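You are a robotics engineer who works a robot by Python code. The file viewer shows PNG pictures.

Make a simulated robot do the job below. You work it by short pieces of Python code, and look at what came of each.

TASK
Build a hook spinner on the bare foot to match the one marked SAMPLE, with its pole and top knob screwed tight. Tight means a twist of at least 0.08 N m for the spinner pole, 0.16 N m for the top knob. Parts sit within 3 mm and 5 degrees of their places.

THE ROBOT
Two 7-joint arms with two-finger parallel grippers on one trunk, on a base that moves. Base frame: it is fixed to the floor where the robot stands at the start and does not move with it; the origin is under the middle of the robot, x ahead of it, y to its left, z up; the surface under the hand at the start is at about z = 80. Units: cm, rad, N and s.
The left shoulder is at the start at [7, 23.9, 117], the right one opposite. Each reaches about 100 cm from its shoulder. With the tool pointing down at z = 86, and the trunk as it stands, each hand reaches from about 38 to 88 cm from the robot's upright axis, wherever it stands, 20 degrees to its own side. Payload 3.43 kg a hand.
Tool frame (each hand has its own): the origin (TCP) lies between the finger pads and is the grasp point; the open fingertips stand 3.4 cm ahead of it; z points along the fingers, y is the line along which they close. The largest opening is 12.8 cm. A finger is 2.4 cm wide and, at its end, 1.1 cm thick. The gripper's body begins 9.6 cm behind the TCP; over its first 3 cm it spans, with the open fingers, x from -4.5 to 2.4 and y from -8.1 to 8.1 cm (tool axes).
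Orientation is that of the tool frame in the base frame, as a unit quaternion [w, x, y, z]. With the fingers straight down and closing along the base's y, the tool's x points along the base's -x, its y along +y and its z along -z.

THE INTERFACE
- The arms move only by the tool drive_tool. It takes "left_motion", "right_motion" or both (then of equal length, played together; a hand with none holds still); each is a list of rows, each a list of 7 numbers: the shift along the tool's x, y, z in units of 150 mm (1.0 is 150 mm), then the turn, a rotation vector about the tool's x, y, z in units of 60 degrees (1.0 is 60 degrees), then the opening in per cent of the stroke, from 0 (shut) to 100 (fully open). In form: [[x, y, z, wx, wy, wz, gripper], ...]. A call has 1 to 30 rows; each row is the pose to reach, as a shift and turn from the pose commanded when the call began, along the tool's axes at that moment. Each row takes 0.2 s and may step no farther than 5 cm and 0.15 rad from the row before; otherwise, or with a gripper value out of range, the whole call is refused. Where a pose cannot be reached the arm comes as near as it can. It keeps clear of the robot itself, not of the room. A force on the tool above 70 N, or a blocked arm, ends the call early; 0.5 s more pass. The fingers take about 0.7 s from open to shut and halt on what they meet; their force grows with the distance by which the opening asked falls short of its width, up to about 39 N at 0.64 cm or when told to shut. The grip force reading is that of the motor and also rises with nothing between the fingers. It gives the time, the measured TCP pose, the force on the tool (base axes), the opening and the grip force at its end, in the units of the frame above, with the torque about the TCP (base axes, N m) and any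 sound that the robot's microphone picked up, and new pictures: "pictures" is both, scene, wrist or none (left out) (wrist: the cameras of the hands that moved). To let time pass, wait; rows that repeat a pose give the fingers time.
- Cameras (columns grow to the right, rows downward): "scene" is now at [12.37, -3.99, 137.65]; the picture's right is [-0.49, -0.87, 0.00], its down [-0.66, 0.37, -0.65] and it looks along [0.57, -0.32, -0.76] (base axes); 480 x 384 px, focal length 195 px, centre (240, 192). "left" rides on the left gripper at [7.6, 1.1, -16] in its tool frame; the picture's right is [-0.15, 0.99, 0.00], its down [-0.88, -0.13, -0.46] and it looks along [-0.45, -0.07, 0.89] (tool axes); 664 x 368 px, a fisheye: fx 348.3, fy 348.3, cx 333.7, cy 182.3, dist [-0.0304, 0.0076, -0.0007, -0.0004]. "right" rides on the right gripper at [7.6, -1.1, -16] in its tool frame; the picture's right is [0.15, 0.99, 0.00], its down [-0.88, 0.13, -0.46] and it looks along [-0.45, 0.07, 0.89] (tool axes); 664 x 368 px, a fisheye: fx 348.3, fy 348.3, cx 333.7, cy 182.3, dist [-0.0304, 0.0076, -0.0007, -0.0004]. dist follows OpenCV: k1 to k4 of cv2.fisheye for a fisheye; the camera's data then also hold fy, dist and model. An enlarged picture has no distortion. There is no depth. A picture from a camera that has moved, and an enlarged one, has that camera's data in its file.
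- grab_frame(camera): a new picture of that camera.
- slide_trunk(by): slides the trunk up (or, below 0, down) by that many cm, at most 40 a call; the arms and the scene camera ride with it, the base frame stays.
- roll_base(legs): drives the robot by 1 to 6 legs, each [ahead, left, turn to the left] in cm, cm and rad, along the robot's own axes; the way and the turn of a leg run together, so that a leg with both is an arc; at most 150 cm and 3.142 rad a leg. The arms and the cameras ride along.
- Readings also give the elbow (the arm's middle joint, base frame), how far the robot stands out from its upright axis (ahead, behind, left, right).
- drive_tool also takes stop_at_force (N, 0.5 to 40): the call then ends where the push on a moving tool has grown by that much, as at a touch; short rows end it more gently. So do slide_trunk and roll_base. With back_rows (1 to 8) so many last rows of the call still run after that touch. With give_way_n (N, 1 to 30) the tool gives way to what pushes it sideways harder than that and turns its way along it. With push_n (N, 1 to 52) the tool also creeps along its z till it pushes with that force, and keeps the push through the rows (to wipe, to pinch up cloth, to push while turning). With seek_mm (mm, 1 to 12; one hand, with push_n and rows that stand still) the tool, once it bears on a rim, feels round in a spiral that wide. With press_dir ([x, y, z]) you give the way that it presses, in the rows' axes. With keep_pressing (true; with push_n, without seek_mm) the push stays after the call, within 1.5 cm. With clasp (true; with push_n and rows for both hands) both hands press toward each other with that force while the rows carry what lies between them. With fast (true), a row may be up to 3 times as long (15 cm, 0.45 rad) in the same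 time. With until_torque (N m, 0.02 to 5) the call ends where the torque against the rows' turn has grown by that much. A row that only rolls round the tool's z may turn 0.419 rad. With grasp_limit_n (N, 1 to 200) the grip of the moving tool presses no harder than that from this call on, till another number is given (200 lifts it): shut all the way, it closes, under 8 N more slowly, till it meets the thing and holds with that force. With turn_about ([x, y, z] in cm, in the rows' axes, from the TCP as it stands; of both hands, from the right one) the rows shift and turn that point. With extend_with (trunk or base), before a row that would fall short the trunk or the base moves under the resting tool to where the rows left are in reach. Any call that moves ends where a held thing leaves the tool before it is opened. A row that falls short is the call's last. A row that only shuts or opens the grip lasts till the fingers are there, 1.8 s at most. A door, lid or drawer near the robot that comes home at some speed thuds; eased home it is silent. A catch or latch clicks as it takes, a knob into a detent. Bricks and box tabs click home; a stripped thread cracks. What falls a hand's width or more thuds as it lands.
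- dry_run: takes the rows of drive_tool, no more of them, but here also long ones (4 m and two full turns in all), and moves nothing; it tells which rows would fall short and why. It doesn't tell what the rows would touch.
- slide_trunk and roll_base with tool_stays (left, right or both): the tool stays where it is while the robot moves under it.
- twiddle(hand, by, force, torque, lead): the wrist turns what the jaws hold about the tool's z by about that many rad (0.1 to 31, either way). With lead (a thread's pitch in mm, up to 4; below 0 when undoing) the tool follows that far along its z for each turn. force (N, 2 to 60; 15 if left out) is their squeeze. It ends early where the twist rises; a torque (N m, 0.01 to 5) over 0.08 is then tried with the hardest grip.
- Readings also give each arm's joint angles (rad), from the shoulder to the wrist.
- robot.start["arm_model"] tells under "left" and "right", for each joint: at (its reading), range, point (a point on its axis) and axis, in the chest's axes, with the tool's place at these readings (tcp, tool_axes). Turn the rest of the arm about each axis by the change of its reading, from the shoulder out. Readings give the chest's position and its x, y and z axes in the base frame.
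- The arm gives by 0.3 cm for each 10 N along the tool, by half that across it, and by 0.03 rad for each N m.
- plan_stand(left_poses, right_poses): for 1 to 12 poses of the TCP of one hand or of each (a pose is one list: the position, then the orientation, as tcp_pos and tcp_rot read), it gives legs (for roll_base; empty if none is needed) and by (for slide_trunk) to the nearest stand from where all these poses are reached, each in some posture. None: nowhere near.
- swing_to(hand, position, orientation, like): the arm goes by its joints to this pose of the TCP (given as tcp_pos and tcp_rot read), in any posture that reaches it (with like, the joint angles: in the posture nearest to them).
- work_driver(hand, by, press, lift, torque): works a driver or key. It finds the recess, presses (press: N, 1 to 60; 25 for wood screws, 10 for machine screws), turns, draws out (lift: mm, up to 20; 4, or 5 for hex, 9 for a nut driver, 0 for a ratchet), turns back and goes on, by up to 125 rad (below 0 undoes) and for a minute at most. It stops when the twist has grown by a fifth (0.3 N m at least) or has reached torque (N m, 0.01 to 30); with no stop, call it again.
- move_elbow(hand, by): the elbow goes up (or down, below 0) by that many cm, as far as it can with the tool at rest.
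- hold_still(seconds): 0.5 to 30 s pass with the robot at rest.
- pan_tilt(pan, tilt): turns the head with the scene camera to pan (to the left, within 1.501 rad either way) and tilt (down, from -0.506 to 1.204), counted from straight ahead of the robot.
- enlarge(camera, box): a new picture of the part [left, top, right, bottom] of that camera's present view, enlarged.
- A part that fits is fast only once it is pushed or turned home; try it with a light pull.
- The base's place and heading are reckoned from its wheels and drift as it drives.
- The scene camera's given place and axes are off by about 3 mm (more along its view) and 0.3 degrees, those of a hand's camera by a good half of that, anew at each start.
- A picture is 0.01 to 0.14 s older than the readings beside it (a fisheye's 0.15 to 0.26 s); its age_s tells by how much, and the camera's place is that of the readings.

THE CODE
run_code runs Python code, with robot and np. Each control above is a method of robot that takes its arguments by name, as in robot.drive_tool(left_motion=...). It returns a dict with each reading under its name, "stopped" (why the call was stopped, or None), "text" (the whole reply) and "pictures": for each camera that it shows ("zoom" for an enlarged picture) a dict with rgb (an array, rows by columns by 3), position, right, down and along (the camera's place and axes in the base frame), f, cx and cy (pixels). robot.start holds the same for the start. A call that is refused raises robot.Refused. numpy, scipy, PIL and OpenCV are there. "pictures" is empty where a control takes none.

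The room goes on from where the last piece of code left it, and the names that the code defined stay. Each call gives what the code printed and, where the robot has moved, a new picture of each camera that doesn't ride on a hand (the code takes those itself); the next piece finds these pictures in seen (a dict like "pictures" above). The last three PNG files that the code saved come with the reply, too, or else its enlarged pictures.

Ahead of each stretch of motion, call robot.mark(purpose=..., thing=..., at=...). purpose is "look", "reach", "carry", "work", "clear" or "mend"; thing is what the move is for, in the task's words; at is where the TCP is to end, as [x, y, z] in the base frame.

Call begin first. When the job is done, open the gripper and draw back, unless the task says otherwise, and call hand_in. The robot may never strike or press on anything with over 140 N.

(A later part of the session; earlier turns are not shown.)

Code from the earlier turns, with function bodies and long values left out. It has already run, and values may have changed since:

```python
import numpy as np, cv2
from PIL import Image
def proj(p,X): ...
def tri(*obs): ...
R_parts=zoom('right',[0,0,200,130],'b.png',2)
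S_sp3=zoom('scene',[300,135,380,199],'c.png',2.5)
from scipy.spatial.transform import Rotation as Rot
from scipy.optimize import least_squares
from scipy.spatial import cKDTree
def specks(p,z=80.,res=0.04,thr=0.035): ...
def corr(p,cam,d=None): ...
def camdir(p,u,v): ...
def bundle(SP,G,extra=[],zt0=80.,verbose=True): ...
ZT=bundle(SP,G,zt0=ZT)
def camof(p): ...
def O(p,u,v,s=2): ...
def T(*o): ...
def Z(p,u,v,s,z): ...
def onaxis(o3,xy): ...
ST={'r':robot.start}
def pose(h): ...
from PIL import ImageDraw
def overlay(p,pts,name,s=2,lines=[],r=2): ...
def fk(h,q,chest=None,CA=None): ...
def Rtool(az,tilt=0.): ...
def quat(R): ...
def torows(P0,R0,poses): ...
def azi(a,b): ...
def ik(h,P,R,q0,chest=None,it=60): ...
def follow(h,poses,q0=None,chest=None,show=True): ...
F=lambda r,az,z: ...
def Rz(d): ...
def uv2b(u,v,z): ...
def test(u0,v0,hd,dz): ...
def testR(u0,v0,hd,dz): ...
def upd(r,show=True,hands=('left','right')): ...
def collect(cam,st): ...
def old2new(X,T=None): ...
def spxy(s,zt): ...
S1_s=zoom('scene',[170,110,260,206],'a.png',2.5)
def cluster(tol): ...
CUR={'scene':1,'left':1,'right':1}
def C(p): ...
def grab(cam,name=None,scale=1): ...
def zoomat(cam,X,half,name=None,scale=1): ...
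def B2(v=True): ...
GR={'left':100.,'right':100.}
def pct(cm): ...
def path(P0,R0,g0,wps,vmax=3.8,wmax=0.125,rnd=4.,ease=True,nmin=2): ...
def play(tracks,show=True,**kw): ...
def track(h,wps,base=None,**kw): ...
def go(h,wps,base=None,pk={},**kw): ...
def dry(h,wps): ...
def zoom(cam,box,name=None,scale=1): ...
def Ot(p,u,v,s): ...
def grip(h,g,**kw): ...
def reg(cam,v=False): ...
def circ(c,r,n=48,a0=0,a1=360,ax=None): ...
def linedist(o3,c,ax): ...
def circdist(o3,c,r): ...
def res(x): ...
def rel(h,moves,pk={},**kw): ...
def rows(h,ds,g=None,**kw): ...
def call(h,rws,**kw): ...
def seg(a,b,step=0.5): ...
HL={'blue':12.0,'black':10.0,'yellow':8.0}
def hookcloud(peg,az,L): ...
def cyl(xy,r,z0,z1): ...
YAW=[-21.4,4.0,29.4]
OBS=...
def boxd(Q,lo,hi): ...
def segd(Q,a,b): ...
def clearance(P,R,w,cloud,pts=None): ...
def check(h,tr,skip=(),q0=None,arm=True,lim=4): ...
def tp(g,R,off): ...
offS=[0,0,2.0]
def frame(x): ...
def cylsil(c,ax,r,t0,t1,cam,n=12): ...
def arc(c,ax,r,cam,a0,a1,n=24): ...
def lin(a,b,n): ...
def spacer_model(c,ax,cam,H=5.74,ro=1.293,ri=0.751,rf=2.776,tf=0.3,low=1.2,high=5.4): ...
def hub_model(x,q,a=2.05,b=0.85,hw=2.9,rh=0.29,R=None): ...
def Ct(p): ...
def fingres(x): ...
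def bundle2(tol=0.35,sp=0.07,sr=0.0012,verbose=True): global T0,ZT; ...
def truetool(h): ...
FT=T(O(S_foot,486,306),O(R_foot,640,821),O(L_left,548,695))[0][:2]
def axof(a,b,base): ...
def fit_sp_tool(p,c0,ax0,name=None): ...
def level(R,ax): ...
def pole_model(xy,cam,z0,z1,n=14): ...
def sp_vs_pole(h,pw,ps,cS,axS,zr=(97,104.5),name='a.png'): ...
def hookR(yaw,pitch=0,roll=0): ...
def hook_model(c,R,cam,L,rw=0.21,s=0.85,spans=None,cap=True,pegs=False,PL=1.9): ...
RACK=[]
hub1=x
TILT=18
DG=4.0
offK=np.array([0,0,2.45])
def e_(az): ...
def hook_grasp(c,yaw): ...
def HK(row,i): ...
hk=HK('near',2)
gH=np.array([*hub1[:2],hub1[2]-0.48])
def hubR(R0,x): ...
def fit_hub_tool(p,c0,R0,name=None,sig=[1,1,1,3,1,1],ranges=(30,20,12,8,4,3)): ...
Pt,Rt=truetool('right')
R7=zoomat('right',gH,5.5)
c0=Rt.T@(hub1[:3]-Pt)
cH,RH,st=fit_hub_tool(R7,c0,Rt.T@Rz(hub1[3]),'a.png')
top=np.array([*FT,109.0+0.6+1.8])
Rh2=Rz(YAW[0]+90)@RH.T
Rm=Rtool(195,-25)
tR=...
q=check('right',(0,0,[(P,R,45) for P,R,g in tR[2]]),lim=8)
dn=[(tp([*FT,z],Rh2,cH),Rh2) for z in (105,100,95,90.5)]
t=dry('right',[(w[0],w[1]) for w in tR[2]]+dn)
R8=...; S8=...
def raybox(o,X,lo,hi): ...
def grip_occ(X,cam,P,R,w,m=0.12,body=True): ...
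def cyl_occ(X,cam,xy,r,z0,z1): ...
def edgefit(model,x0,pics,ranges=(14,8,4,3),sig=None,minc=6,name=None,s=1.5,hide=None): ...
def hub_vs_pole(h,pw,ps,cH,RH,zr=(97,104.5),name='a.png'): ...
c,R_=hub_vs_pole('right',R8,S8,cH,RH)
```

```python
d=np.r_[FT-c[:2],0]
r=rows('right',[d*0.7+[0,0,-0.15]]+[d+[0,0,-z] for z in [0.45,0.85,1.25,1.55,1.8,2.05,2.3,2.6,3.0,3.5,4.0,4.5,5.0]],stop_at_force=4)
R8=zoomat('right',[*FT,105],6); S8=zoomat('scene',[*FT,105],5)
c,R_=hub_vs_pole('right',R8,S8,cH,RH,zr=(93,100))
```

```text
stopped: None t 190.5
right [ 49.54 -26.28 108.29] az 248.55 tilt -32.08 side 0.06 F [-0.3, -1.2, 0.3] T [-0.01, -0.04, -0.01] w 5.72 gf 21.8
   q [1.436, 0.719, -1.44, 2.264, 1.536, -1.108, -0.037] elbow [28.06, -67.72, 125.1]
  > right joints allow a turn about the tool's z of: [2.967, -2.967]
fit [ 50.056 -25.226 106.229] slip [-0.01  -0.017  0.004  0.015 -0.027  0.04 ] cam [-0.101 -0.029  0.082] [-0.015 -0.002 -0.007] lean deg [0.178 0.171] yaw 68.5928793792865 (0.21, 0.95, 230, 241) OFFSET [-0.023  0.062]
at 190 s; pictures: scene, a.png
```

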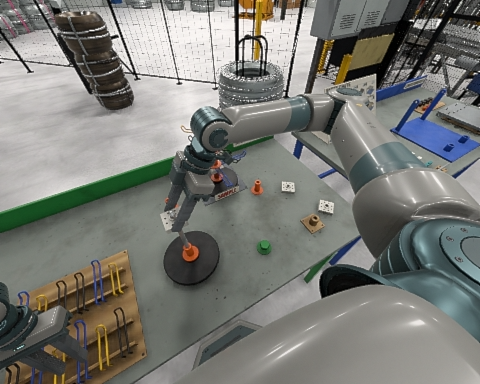

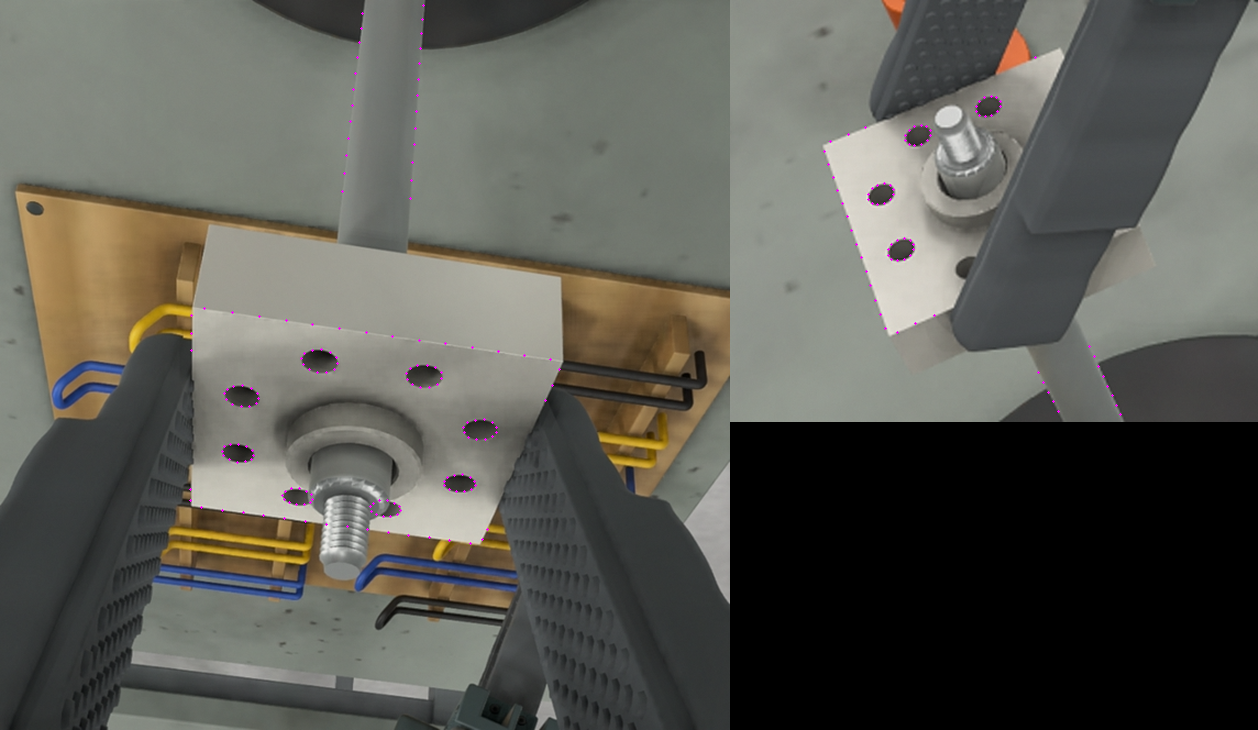

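```python
d=np.array([0.02,-0.05,0])
r=rows('right',[d+[0,0,-z] for z in list(np.linspace(1,15,15))+[15.3,15.5,15.7,15.9,16.1]],stop_at_force=5)
R8=zoomat('right',[*FT,90],6); S8=zoomat('scene',[*FT,90],5)
c,R_=hub_vs_pole('right',R8,S8,cH,RH,zr=(92,96))
```

```text
stopped: stopped in row 20 (right hand): the force on the tool changed by as much as was asked; the commanded pose now lies on the row's line, as far along as the tool got t 198.3
right [ 49.63 -26.44  92.5 ] az 248.55 tilt -32.08 side 0.06 F [-0.3, -0.9, -0.8] T [0.0, 0.01, 0.01] w 5.72 gf 21.6
   q [1.176, 0.709, -1.593, 2.149, 1.236, -0.946, -0.134] elbow [26.55, -66.35, 116.34]
  > right joints allow a turn about the tool's z of: [3.316, -3.84]
  > stopped in row 20 (right hand): the force on the tool changed by as much as was asked; the commanded pose now lies on the row's line, as far along as the tool got
fit [ 50.129 -25.28   90.571] slip [-0.005 -0.007 -0.007 -0.013 -0.063  0.005] cam [0.008 0.046 0.08 ] [ 0.003  0.009 -0.007] lean deg [0.134 0.17 ] yaw 68.60443668924268 (0.16, 0.96, 249, 271) OFFSET [0.049 0.007]
at 198 s; pictures: scene, a.png
```

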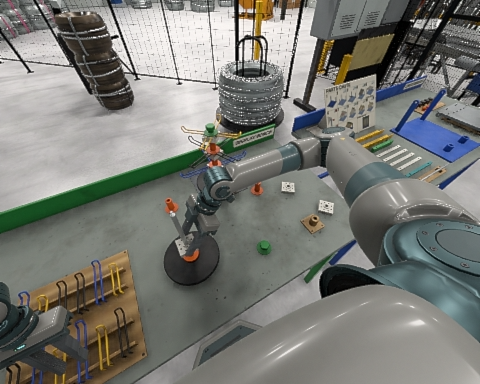

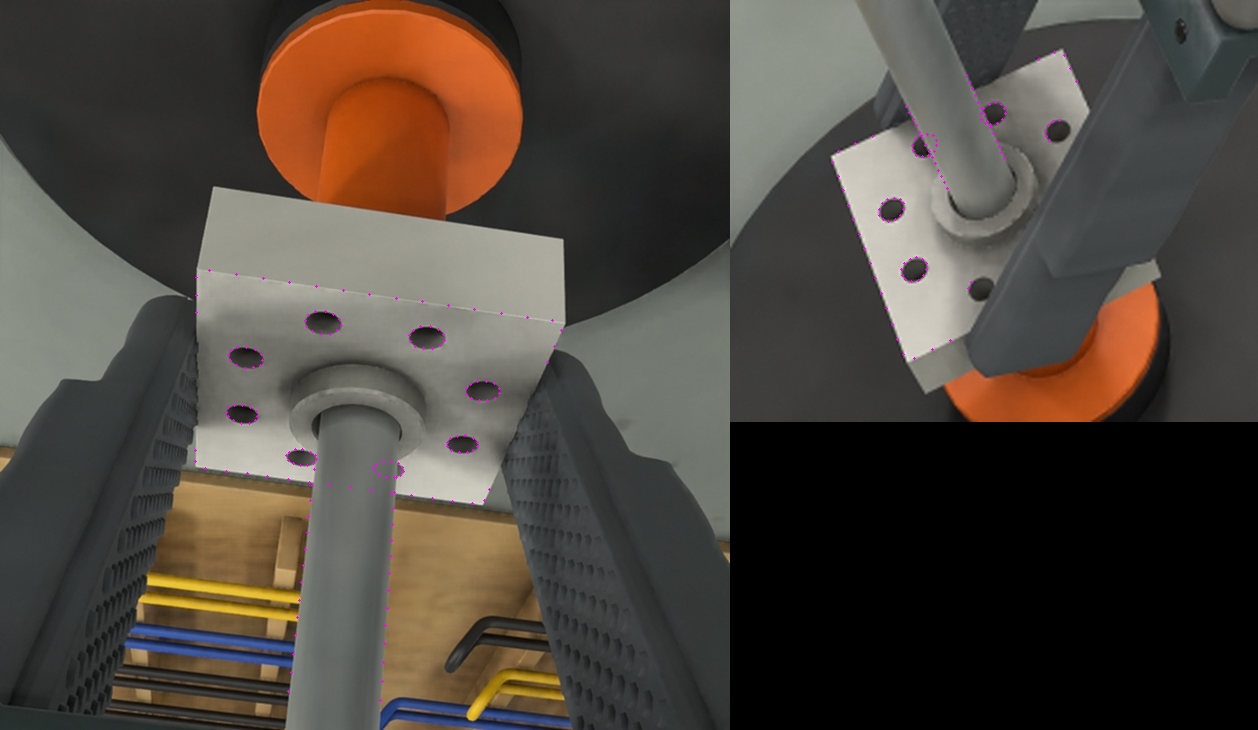

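```python
RW=0.225
def fit_hook_rack(hk,name=None):
    p=zoomat('left',hk['c']+3*e_(hk['yaw']),5.0); q=C(p); Pt,Rt=truetool('left'); w=ST['r']['left_grip_width']
    x,st=edgefit(lambda x,q:hook_model(x[:3],hookR(x[3]),q['position'],7.2,RW,spans=[(0.5,7.0,26)]),[*hk['c'],hk['yaw']],[(p['rgb'],q)],ranges=(22,14,8,4,3),sig=[1,1,.05,5],name=name,s=1.1,hide=lambda x,q,X:grip_occ(X,q['position'],Pt,Rt,w))
    print('rack hook',x,'shift',x[:3]-hk['c'],st); return x,st,(Pt,Rt)
x,st,B=fit_hook_rack(hk,'a.png')
Pk,Rk=hook_grasp(np.r_[x[:2],83.27],x[3])
robot.mark(purpose='clear',thing='hub',at=[48.,-66.,91.])
r=grip('right',62)
sp3=T(O(S_sp3,395,301,2.5),O(R_parts,965,1142),O(S1_s,1027,713,2.5))[0]; print(sp3)
g3=np.array([*sp3[:2],ZT+4.25]); R3s=Rtool(190,-32)
P0,R0=pose('right')
OBS['stack']=np.vstack([cyl(FT,1.3,83,88.7),cyl(FT,2.9,88.7,90.6)])
tR=track('right',[(P0-R0[:,2]*6.5,R0,62),(np.array([44,-47,99.]),Rtool(222,-30),50),(tp(g3,R3s,offS)-R3s[:,2]*9+[0,2,0],Rtool(195,-32),40),(tp(g3,R3s,offS)-R3s[:,2]*5.5,R3s,38)])
check('right',tR,lim=6); t=dry('right',[(w[0],w[1]) for w in tR[2]]+[(tp(g3,R3s,offS),R3s)]); print(t)
```

```text
rack hook [ 45.871  13.345  83.282 -21.711] shift [ 0.026 -0.074  0.012] (0.68, 0.61, 119, 122)
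stopped: None t 198.8
right [ 49.67 -26.48  92.51] az 248.55 tilt -32.08 side 0.06 F [-0.5, -0.8, -0.5] T [-0.02, 0.0, 0.0] w 7.93 gf 0.1
   q [1.176, 0.709, -1.593, 2.147, 1.239, -0.946, -0.138] elbow [26.55, -66.35, 116.34]
  > right joints allow a turn about the tool's z of: [3.316, -3.84]
[ 50.803 -66.183  85.933]
right 15 rows; ik err 0.000 q [ 1.11  1.3  -1.55  1.86  1.27 -0.65  0.1 ] {'sample': (5.7, 'finger', 8), 'pole': (2.6, 'body', 0), 'sp3': (2.9, 'finger', 14), 'stack': (1.1, 'finger', 0)}
every row is in reach
at 199 s; pictures: scene, a.png
```

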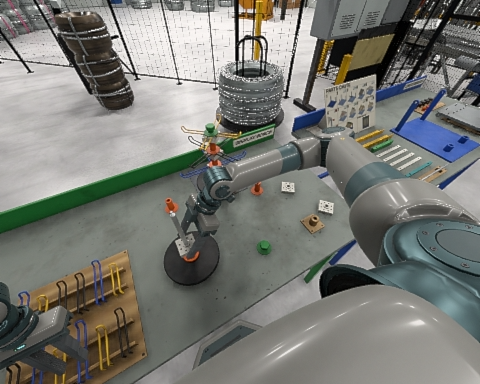

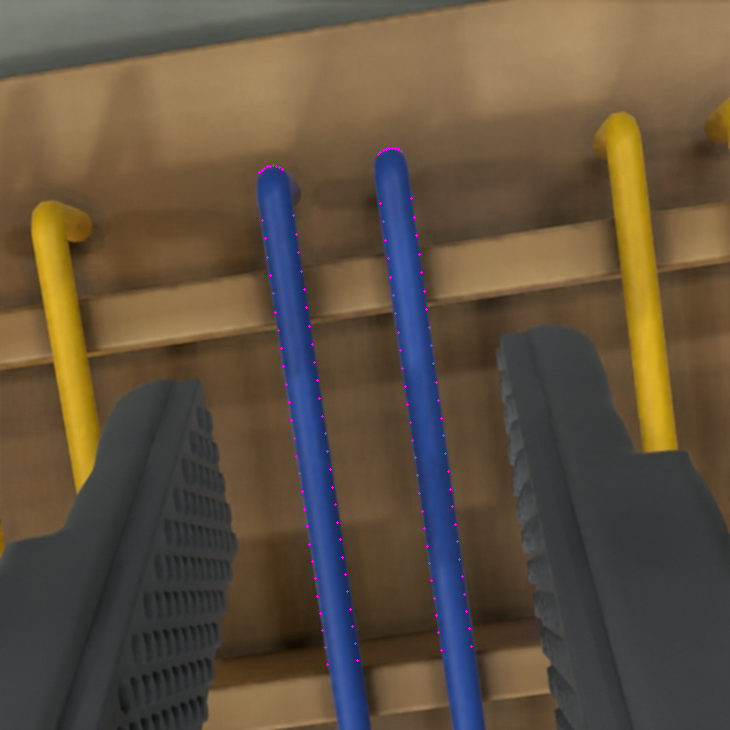

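```python
tL=track('left',[(Pk,Rk,26)],base=B,vmax=0.35)
robot.mark(purpose='reach',thing='blue hook',at=[*map(float,Pk)])
r=play({'left':tL,'right':tR})
r=grip('left',0,grasp_limit_n=20)
def fit_hook_tool(p,c0,R0,name=None,free_rw=False,sig=None,ranges=(20,12,8,4,3)):
    w=ST['r']['left_grip_width']; q=Ct(p)
    f=lambda x,q:hook_model(x[:3],hubR(R0,x[3:6]),q['position'],8,x[6],spans=[(0.4,7.4,36)])
    x,st=edgefit(f,[*c0,0,0,0,RW],[(p['rgb'],q)],ranges=ranges,sig=sig or [.5,.5,.1,2,.5,.5,.05 if free_rw else .003],name=name,s=1.1,hide=lambda x,q,X:grip_occ(X,q['position'],np.zeros(3),np.eye(3),w+0.1,m=0.1))
    print('hook in tool',x,st); return x[:3],hubR(R0,x[3:6]),st
Pt,Rt=truetool('left'); p=zoomat('left',hk['c']+2.5*e_(hk['yaw']),4.5)
RK0=Rtool(180,TILT).T; cK0=offK+RK0@[-DG,0,0]
print(cK0,Rt.T@(np.r_[x[:2],83.27]-Pt))
cK,RK,st=fit_hook_tool(p,cK0,RK0,'a.png',True)
CUR['scene']=max(CUR.values())+1; S9=zoomat('scene',[*FT,90.5],5,'b.png',1.5)
```

```text
stopped: None t 203.2
left [50.36 11.66 85.75] az 158.41 tilt 17.92 side -0.02 F [-0.6, -0.3, 0.1] T [0.01, 0.03, 0.04] w 3.42 gf 0.1
   q [0.986, 1.112, -1.564, 2.238, 1.325, -1.459, 1.133] elbow [53.8, 41.41, 117.68]
right [ 46.83 -66.87  90.65] az 190.24 tilt -32.28 side -0.10 F [0.1, -0.4, 0.3] T [0.0, -0.02, -0.02] w 4.83 gf 0.2
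   q [1.103, 1.311, -1.541, 1.883, 1.253, -0.648, 0.108] elbow [3.19, -73.47, 123.57]
  > left joints allow a turn about the tool's z of: [4.189, -1.92]
  > right joints allow a turn about the tool's z of: [2.967, -3.142]
stopped: None t 204.1
left [50.21 11.61 85.67] az 158.40 tilt 17.81 side 0.00 F [-0.2, -1.2, 1.3] T [0.02, -0.05, 0.0] w 2.11 gf 17.6
   q [0.986, 1.11, -1.564, 2.239, 1.325, -1.461, 1.136] elbow [53.59, 41.44, 117.88]
  > left joints allow a turn about the tool's z of: [4.189, -1.92]
[ 3.804 -0.     3.686] [3.5   0.064 3.764]
hook in tool [ 3.67  -0.025  3.795  0.195  0.152  0.035  0.246] (0.26, 0.93, 117, 117)
at 204 s; pictures: scene, a.png, b.png
```

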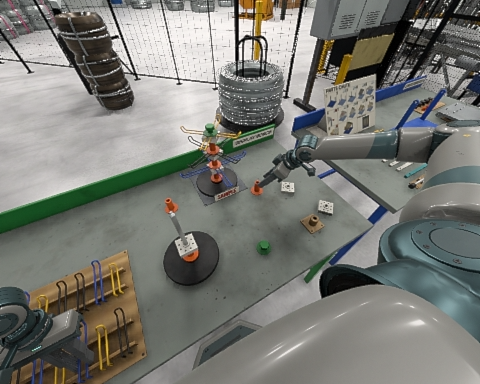

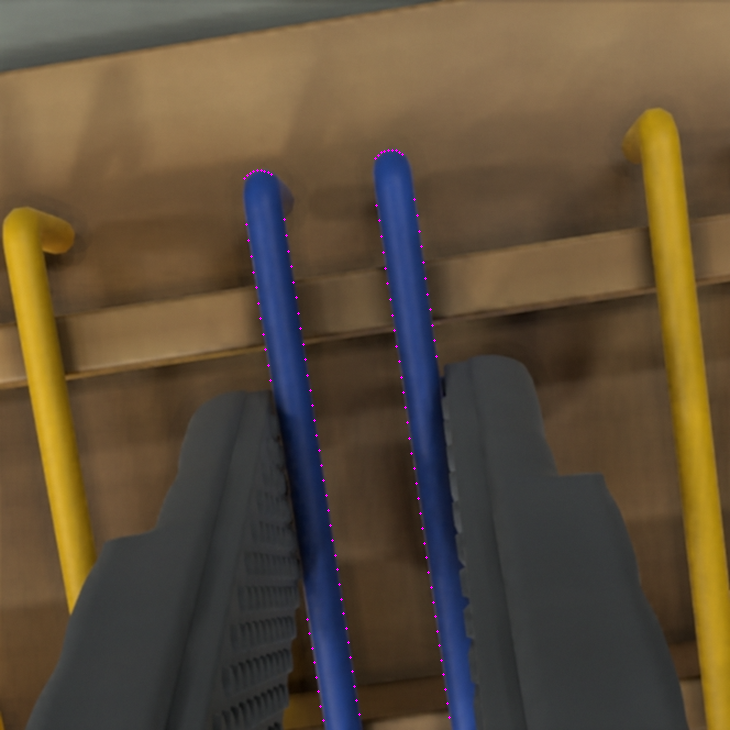

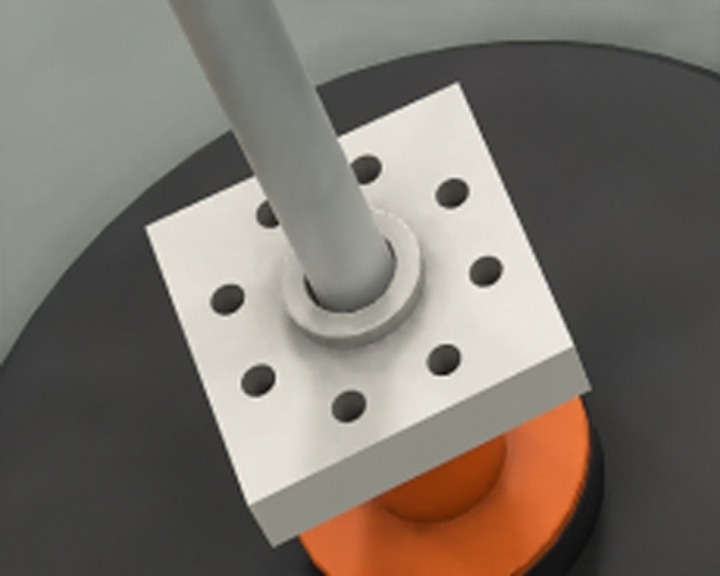

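```python
RW=0.246; PL=1.9
def fit_hub_scene(c0,yaw,name=None,hands=()):
    p=zoomat('scene',c0,5); q=C(p)
    def hide(x,q,X):
        hid=cyl_occ(X,q['position'],FT,0.85,c0[2],109)|cyl_occ(X,q['position'],FT,1.35,c0[2],c0[2]+0.65)
        for h in hands: hid|=grip_occ(X,q['position'],*pose(h),ST['r'][h+'_grip_width'],m=0.3)
        return hid
    x,st=edgefit(lambda x,q:hub_model(x,q),[*c0,yaw],[(p['rgb'],q)],ranges=(14,8,4,3),sig=[.05,.05,.05,10],name=name,s=1.5,hide=hide)
    print('hub',x,st); return x
HUB=fit_hub_scene(np.array([*FT,90.55]),YAW[0],'b.png')
def hook_pose(cw,az,cK,RK):
    R=Rz(az)@RK.T; return np.array(cw)-R@cK,R
def hover_c(HUB,az,gap=0.45,out=0.): return HUB[:3]+(2.05+out)*e_(az)+[0,0,PL+gap]
def hookclear(tr,cK,RK,L,skip=(),last=0):
    w={}; loc=np.vstack([hookcloud([0,0,0],0,L),lin([0,.85,0],[0,.85,-PL],4),lin([0,-.85,0],[0,-.85,-PL],4)])
    for i,(P,R,g) in enumerate(tr[2][:len(tr[2])-last]):
        X=P+(cK+loc@RK.T)@R.T
        for n,c in OBS.items():
            if n in skip: continue
            d=cKDTree(c).query(X)[0].min()
            if n not in w or d<w[n][0]: w[n]=(round(float(d),1),i)
    print('hook clear',{n:v for n,v in w.items() if v[0]<4})
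def setrack():
    OBS['rack']=np.vstack([hookcloud(k['c'],k['yaw'],HL[k['col']]) for k in RACK if not k.get('gone')]+[np.array([[0,0,0.]])])
hk['gone']=True; setrack()
az=HUB[3]+90
Pt,Rt=truetool('left')
wp=[(Pt+[0,0,6.5],Rt,0),(*hook_pose(hover_c(HUB,az,4,9),az-18,cK,RK),0),(*hook_pose(hover_c(HUB,az,2,1),az,cK,RK),0),(*hook_pose(hover_c(HUB,az),az,cK,RK),0)]
tL=track('left',wp,base=(Pt,Rt),rnd=3)
check('left',(0,0,[(P,R,17) for P,R,g in tL[2]]+[(tL[2][-1][0]-[0,0,2.1],tL[2][-1][1],28)]),lim=5); hookclear(tL,cK,RK,12,last=2)
t=dry('left',[(w[0],w[1]) for w in tL[2]]); print(t)
```

```text
hub [ 50.098 -25.277  90.581 -21.29 ] (0.13, 1.0, 134, 134)
left 18 rows; ik err 0.000 q [ 0.88  0.52 -1.14  2.13  1.13 -1.59  2.97] {'pole': (1.9, 'cam', 17), 'stack': (2.1, 'finger', 17), 'rack': (1.6, 'finger', 0)}
hook clear {'pole': (3.1, 14), 'stack': (2.7, 14), 'rack': (2.8, 0)}
every row is in reach
at 204 s; pictures: scene, b.png
```

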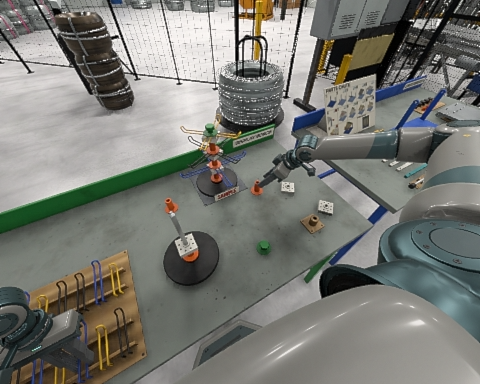

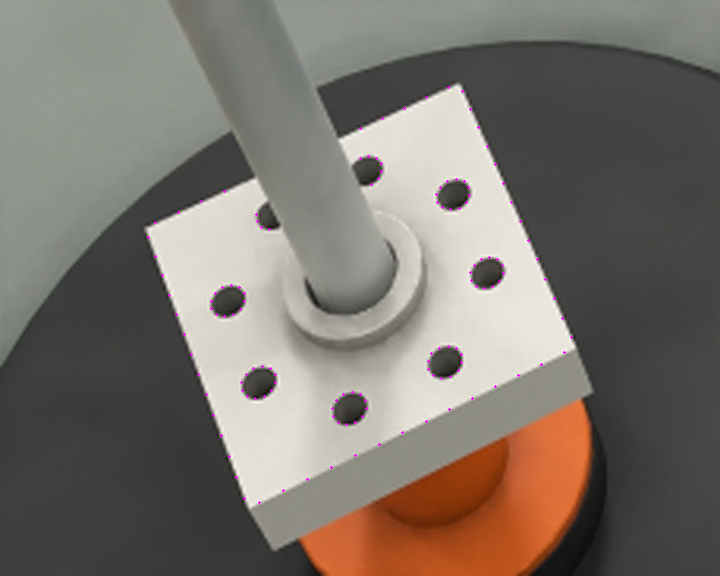

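```python
robot.mark(purpose='carry',thing='blue hook',at=[*map(float,tL[2][-1][0]-[0,0,2.1])])
r=play({'left':tL}); CUR['scene']=max(CUR.values())+1
L9=zoomat('left',HUB[:3]+2.2*e_(az)+[0,0,1],4.5,'a.png',1.5); S9=zoomat('scene',HUB[:3]+2*e_(az)+[0,0,1],4,'b.png',2)
```

```text
stopped: None t 208.6
left [ 52.67 -19.14  95.13] az 248.44 tilt 17.52 side 0.23 F [-0.5, -0.2, 0.1] T [-0.01, 0.0, 0.02] w 2.11 gf 17.8
   q [0.911, 0.517, -1.119, 2.154, 1.171, -1.63, 2.995] elbow [59.18, 19.55, 107.0]
  > left joints allow a turn about the tool's z of: [6.283, -0.175]
at 209 s; pictures: scene, a.png, b.png
```

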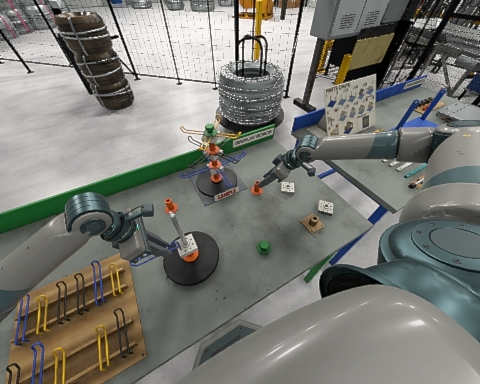

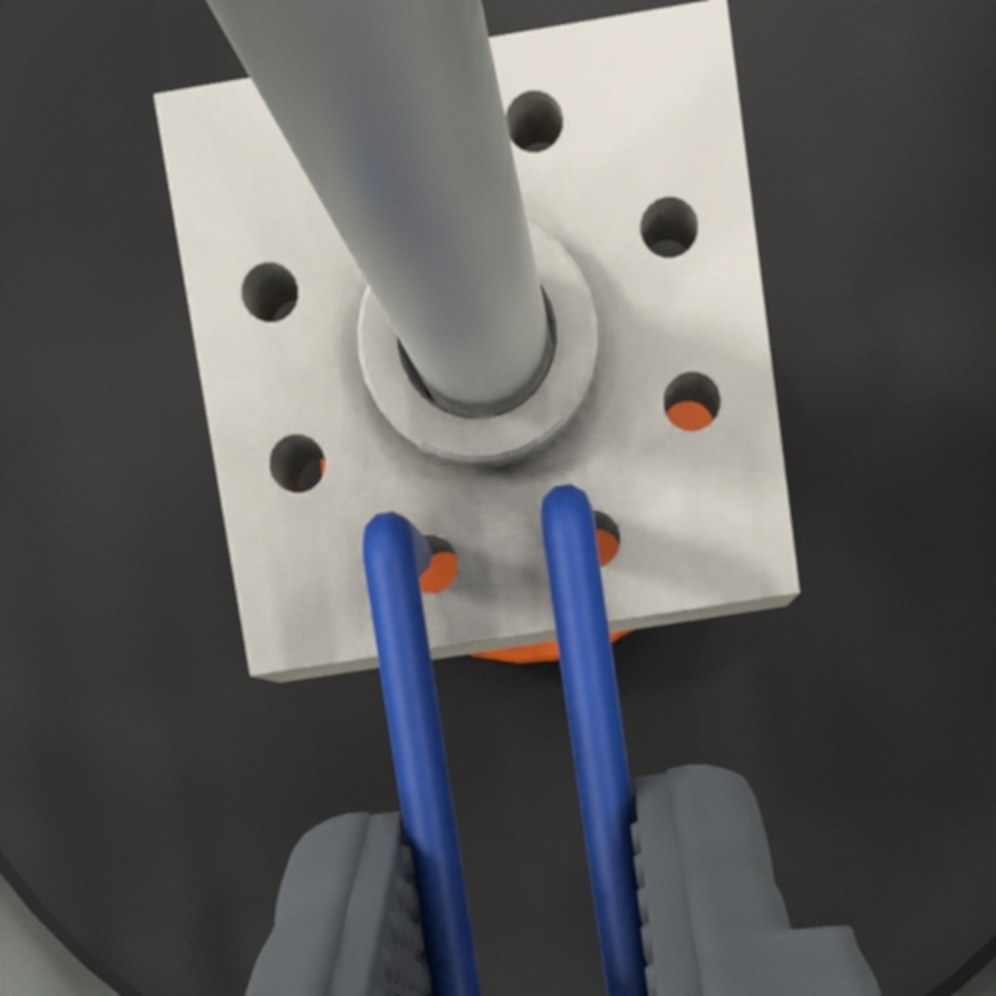

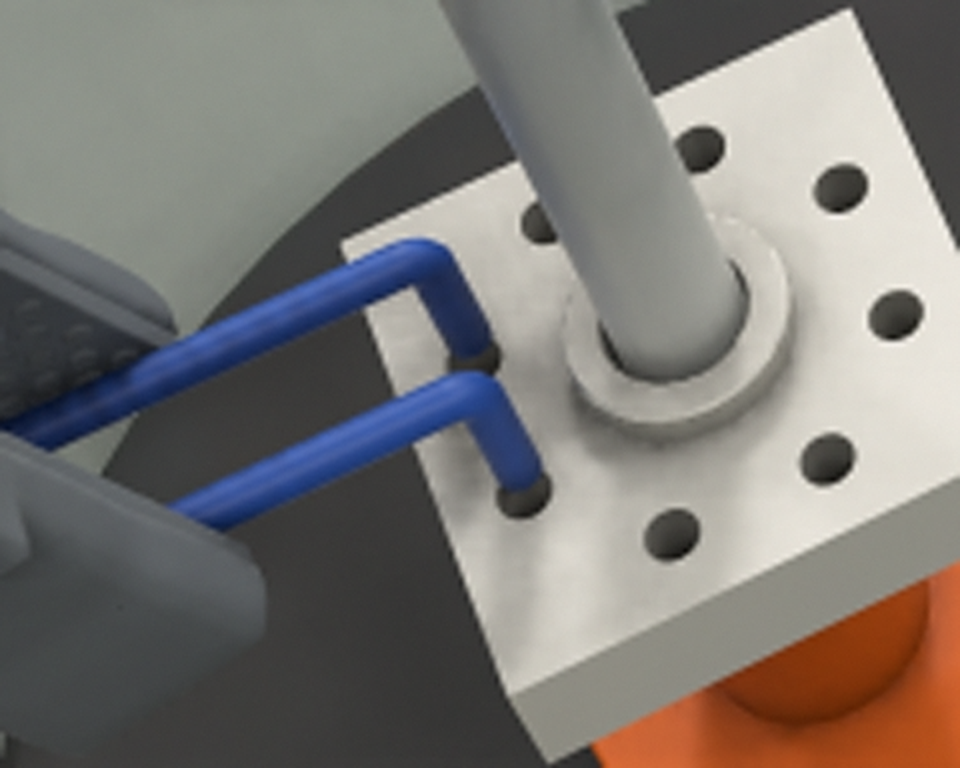

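```python
def hook_occ(X,cam,c,R,L=12,m=0.1):
    o=R.T@(cam-c); Q=(X-c)@R; hid=np.zeros(len(X),bool)
    for sg in(1,-1):
        y=sg*0.85; a=RW+m
        hid|=raybox(o,Q,[-a,y-a,-a],[L,y+a,a])|raybox(o,Q,[-a,y-a,-PL],[a,y+a,0])
    return hid
PLACED=[]
def measure(az,name='a.png',verbose=True,hubc=None):
    """hook (in hand) against the hub, both from one hand picture; returns offset of the peg tips in hub axes"""
    global cK,RK
    Pt,Rt=truetool('left'); hubc=HUB[:3] if hubc is None else hubc
    p=zoomat('left',hubc+2.2*e_(az)+[0,0,1],4.5); q=Ct(p); w=ST['r']['left_grip_width']
    ch=Rt.T@(hubc-Pt); Rh0=Rt.T@Rz(az); camw=Pt+Rt@q['position']
    def hideh(x,q,X):
        Xw=Pt+X@Rt.T+(hubc-(Pt+Rt@x[:3])); cw=camw+(hubc-(Pt+Rt@x[:3]))
        hid=cyl_occ(Xw,cw,FT,0.9,hubc[2],109)|cyl_occ(Xw,cw,FT,1.35,hubc[2],hubc[2]+0.65)|hook_occ(X,q['position'],cK,RK)
        for a in PLACED: hid|=hook_occ(Xw,cw,hubc+2.05*e_(a)+[0,0,0.25],Rz(a))
        return hid|grip_occ(X,q['position'],np.zeros(3),np.eye(3),w)
    xh,sh=edgefit(lambda x,q:hub_model(x,q,R=hubR(Rh0,x[3:])),[*ch,0,0,0],[(p['rgb'],q)],ranges=(30,20,12,8,4,3),sig=[.3,.3,.2,5,1,1],hide=hideh)
    RHb=hubR(Rh0,xh[3:])
    f=lambda x,q:hook_model(x[:3],hubR(RK,x[3:6]),q['position'],8,RW,spans=[(0.4,7.4,36)])
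    xk,sk=edgefit(f,[*cK,0,0,0],[(p['rgb'],q)],ranges=(10,6,4,3),sig=[.1,.1,.02,1,.2,.2],hide=lambda x,q,X:grip_occ(X,q['position'],np.zeros(3),np.eye(3),w+0.1,m=0.1))
    slip=xk[:3]-cK; c=xk[:3]; R=hubR(RK,xk[3:6])
    tip=c-R[:,2]*PL+R[:,0]*CAPB; off=RHb.T@(tip-xh[:3])-[2.05,0,0]; ang=Rot.from_matrix(RHb.T@R).as_euler('zyx',degrees=True)
    hubw=Rt@RHb
    if verbose: print('OFF',off,'yaw/pitch/roll',np.round(ang,2),'| hub',sh,np.round(xh[3:],2),'hook',sk,'slip',slip,np.round(xk[3:],2))
    if name:
        I=Image.fromarray(p['rgb']); d=ImageDraw.Draw(I); X=np.vstack(hub_model(xh,q,R=RHb)); X=np.vstack([X[~hideh(xh,q,X)],np.vstack(f(xk,q))])
        for u,v in proj(q,X): d.point((round(u),round(v)),fill=(255,0,255)); d.point((round(u)+1,round(v)),fill=(255,0,255))
        I.save(name)
    return dict(off=off,ang=ang,RHb=RHb,Rt=Rt,Pt=Pt,c=c,R=R,hub=xh[:3],sh=sh,sk=sk,hubw=hubw,slip=slip)
CAPB=0.
M=measure(az)
def scene_check(M,az,name='b.png'):
    p=zoomat('scene',HUB[:3]+2*e_(az)+[0,0,1],4); q=C(p); Pt,Rt=M['Pt'],M['Rt']; w=ST['r']['left_grip_width']
    Rh=M['hubw']; rel=M['RHb'].T@(M['c']-M['hub']); Rr=M['RHb'].T@M['R']
    def model(x,q):
        return hub_model(x[:3],q,R=Rh)+hook_model(x[:3]+Rh@(rel+x[3:6]),Rh@Rr,q['position'],8,RW,spans=[(0.6,2.4,8)],cap=False,pegs=True,PL=1.7)
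    def hide(x,q,X):
        hid=cyl_occ(X,q['position'],FT,0.85,x[2],109)|grip_occ(X,q['position'],Pt,Rt,w,m=0.3)
        hid[:152]|=hook_occ(X[:152],q['position'],x[:3]+Rh@rel,Rh@Rr); return hid
    x,st=edgefit(model,[*HUB[:3],0,0,0],[(p['rgb'],q)],ranges=(10,6,4,3),sig=[.1,.1,.05,.2,.2,.01],name=name,s=2,hide=hide); print('scene check',x,st)
scene_check(M,az)
```

```text
OFF [-0.049 -0.177  0.226] yaw/pitch/roll [-0.29 -0.04  0.41] | hub (0.18, 0.99, 105, 105) [-0.04 -0.38 -0.06] hook (0.36, 0.96, 81, 81) slip [-0.007  0.009  0.001] [-0.24 -0.    0.01]
scene check [ 50.121 -25.302  90.561   0.01    0.014  -0.   ] (0.25, 0.99, 155, 155)
at 209 s; pictures: a.png, b.png
```

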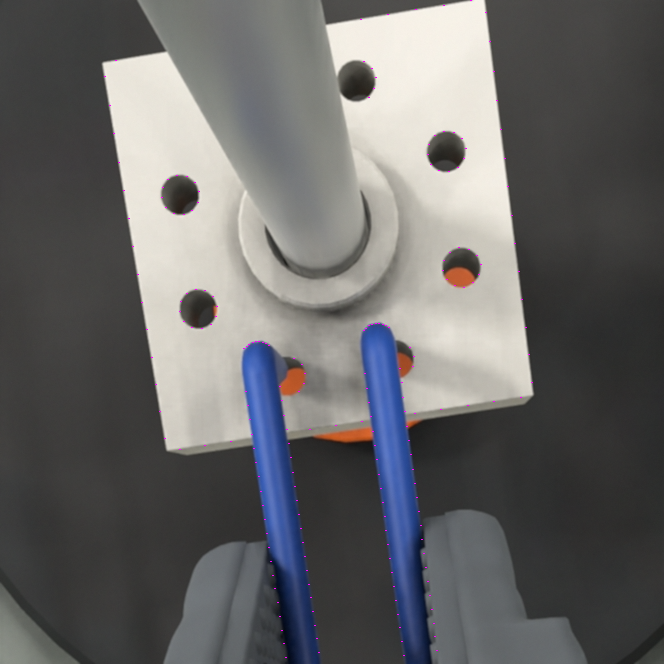

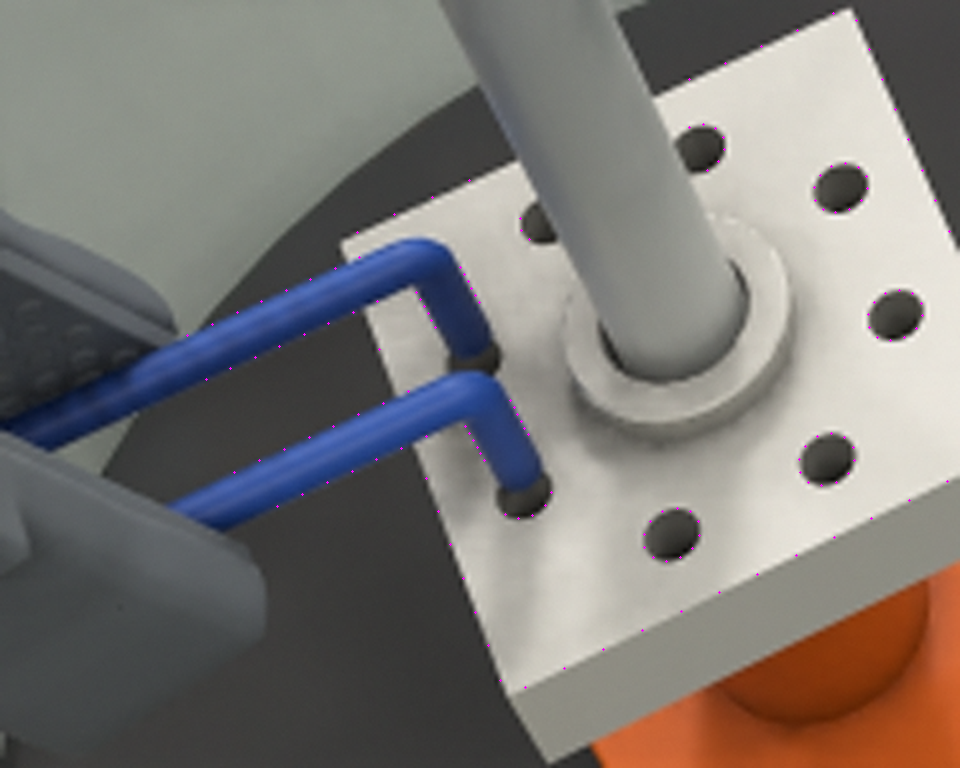

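```python
def trows(h,ds,g=None,rots=None,**kw):
    g=GR[h] if g is None else g
    return call(h,[[*(np.array(d)/15),*(np.zeros(3) if rots is None else np.array(rots[i])/np.radians(60)),g] for i,d in enumerate(ds)],**kw)
def nudge(M,dz=0.,gain=1.):
    d=M['RHb']@np.array([-gain*M['off'][0],-gain*M['off'][1],dz]); return trows('left',[d*0.6,d])
CAPB=0.01
r=nudge(M,-0.05); M=measure(az)
```

```text
stopped: None t 209.3
left [ 52.49 -18.96  95.21] az 248.44 tilt 17.52 side 0.23 F [-0.9, 0.0, -0.9] T [-0.02, -0.02, -0.04] w 2.11 gf 17.9
   q [0.909, 0.52, -1.117, 2.161, 1.171, -1.63, 2.998] elbow [59.21, 19.82, 107.25]
  > left joints allow a turn about the tool's z of: [6.283, -0.175]
OFF [ 0.123 -0.121  0.222] yaw/pitch/roll [-0.28 -0.03  0.37] | hub (0.2, 1.0, 103, 103) [-0.11 -0.25 -0.04] hook (0.41, 0.95, 81, 81) slip [-0.008  0.011  0.   ] [-0.22 -0.01  0.01]
at 209 s; pictures: scene, a.png
```

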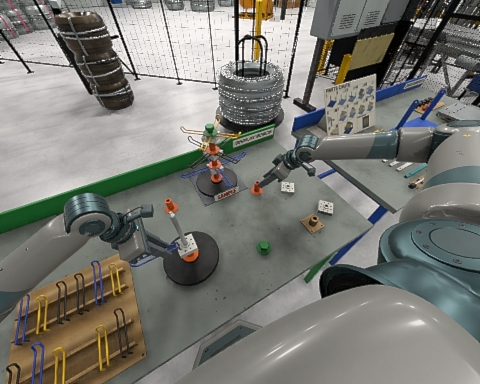

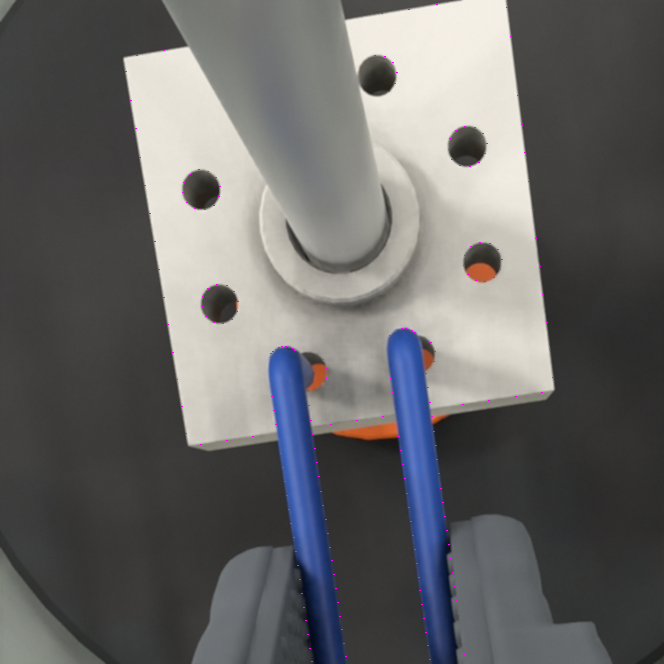

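```python
r=nudge(M,-0.08,0.9); M=measure(az)
```

```text
stopped: None t 210.0
left [ 52.51 -19.08  95.03] az 248.44 tilt 17.52 side 0.23 F [0.9, -0.8, -1.3] T [-0.01, 0.0, 0.01] w 2.11 gf 17.9
   q [0.908, 0.517, -1.119, 2.159, 1.168, -1.63, 3.0] elbow [59.16, 19.59, 107.07]
  > left joints allow a turn about the tool's z of: [6.283, -0.175]
OFF [0.142 0.022 0.193] yaw/pitch/roll [-0.3   0.03  0.31] | hub (0.23, 1.0, 94, 94) [-0.08 -0.35 -0.01] hook (0.38, 0.95, 82, 82) slip [-0.005  0.009  0.   ] [-0.24 -0.01  0.01]
at 210 s; pictures: scene, a.png
```

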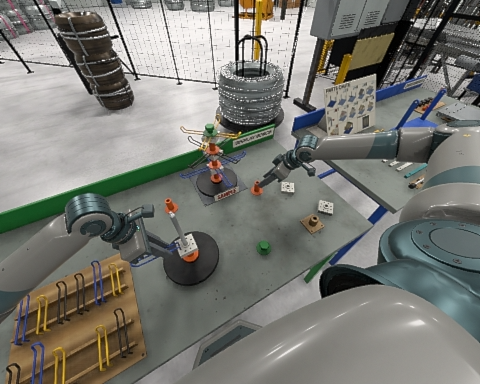

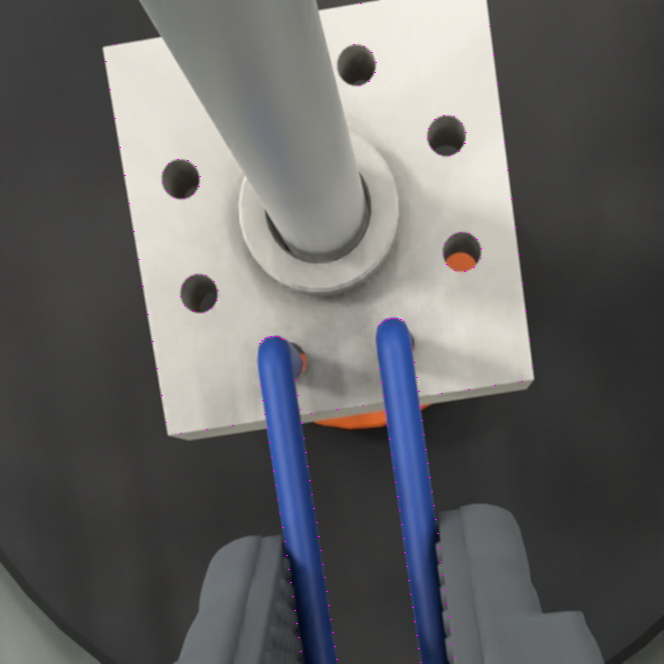

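```python
def insert(M,gain=1.,f=5,extra=0.25):
    Rb=M['RHb']; o=M['off']; depth=o[2]+PL-RW
    lat=np.array([-gain*o[0],-gain*o[1],0])
    zs=[0.02,0.06]+list(np.arange(0.18,o[2]+0.45,0.13)); zs+=list(np.arange(zs[-1]+0.25,depth+extra,0.25))+[depth+extra]
    ds=[Rb@(lat*(0.7 if i==0 else 1)+[0,0,-z]) for i,z in enumerate(zs)]
    return trows('left',ds,stop_at_force=f)
robot.mark(purpose='work',thing='blue hook',at=[*map(float,pose('left')[0]-[0,0,1.85])])
r=insert(M); M=measure(az); S9=zoomat('scene',HUB[:3]+2*e_(az)+[0,0,1],4,'b.png',1.5)
```

```text
stopped: stopped in row 6 (left hand): the force on the tool changed by as much as was asked; the commanded pose now lies on the row's line, as far along as the tool got t 211.7
left [ 52.41 -19.16  94.88] az 248.34 tilt 17.78 side 0.25 F [-0.1, 0.0, -1.3] T [-0.04, -0.06, 0.02] w 2.11 gf 17.5
   q [0.902, 0.517, -1.119, 2.155, 1.166, -1.625, 2.995] elbow [59.0, 19.63, 107.07]
  > left joints allow a turn about the tool's z of: [6.283, -0.175]
  > stopped in row 6 (left hand): the force on the tool changed by as much as was asked; the commanded pose now lies on the row's line, as far along as the tool got
OFF [-0.047  0.034 -0.042] yaw/pitch/roll [-0.28  0.39  0.49] | hub (0.17, 1.0, 92, 92) [-0.12 -0.4  -0.15] hook (0.32, 0.94, 85, 85) slip [ 0.009  0.017 -0.005] [-0.34 -0.02 -0.01]
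at 212 s; pictures: scene, a.png, b.png
```

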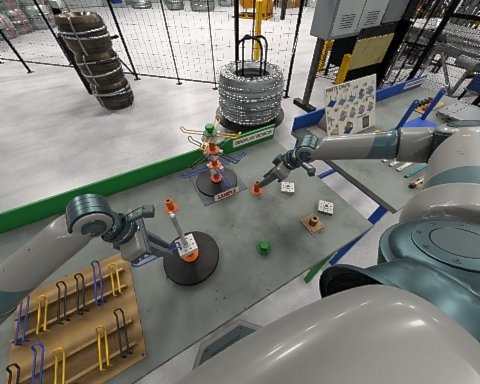

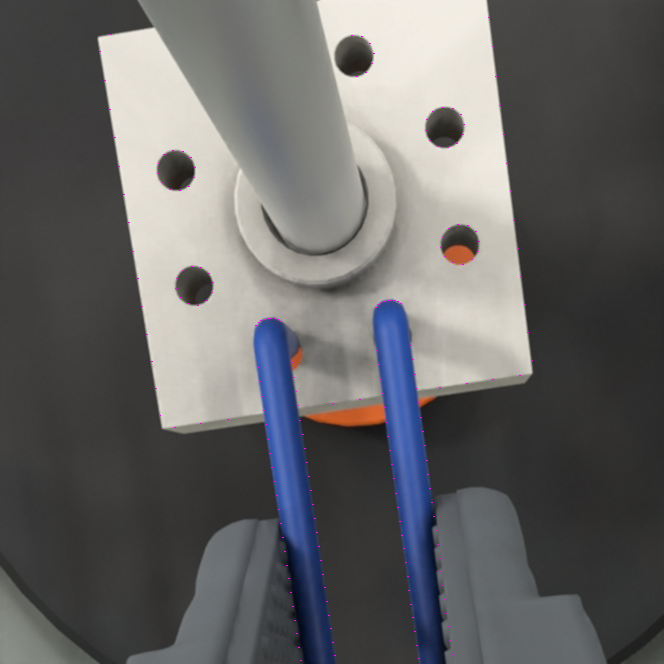

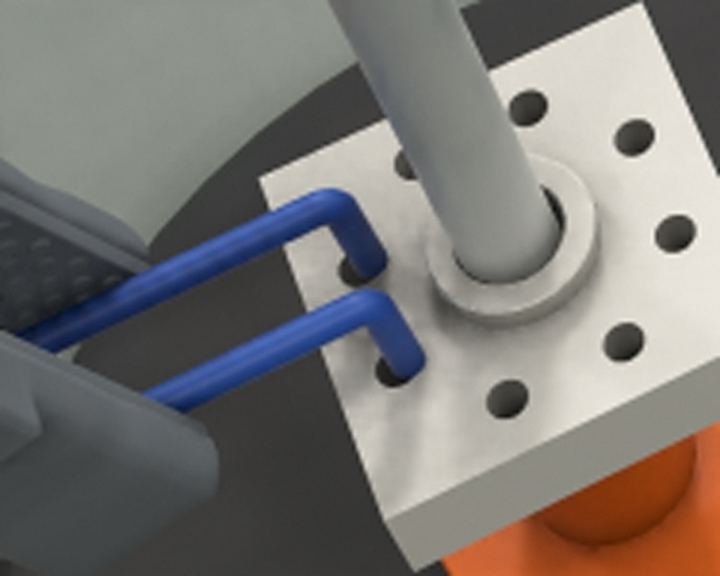

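```python
print(grab('left')['age_s'],grab('scene')['age_s'])
scene_check(M,az,None)
r=upd(robot.hold_still(seconds=0.5),hands=('left',)); CUR['left']=max(CUR.values())+1
M=measure(az); scene_check(M,az)
```

```text
0.215 0.032
scene check [ 50.1   -25.355  90.573  -0.09   -0.053   0.   ] (0.25, 0.99, 147, 148)
stopped: None t 212.2
left [ 52.4  -19.15  94.9 ] az 248.33 tilt 17.87 side 0.31 F [-1.1, 0.6, -0.4] T [0.0, 0.03, -0.01] w 2.11 gf 17.5
   q [0.902, 0.517, -1.117, 2.155, 1.166, -1.625, 2.995] elbow [59.0, 19.63, 107.07]
OFF [-0.073  0.062  0.049] yaw/pitch/roll [-0.28  0.35  0.43] | hub (0.14, 0.99, 93, 93) [-0.09 -0.32 -0.11] hook (0.34, 0.95, 85, 85) slip [ 0.015  0.011 -0.002] [-0.3  -0.01  0.  ]
scene check [ 50.098 -25.344  90.578  -0.064  -0.037   0.   ] (0.26, 0.97, 148, 148)
at 212 s; pictures: scene, a.png, b.png
```

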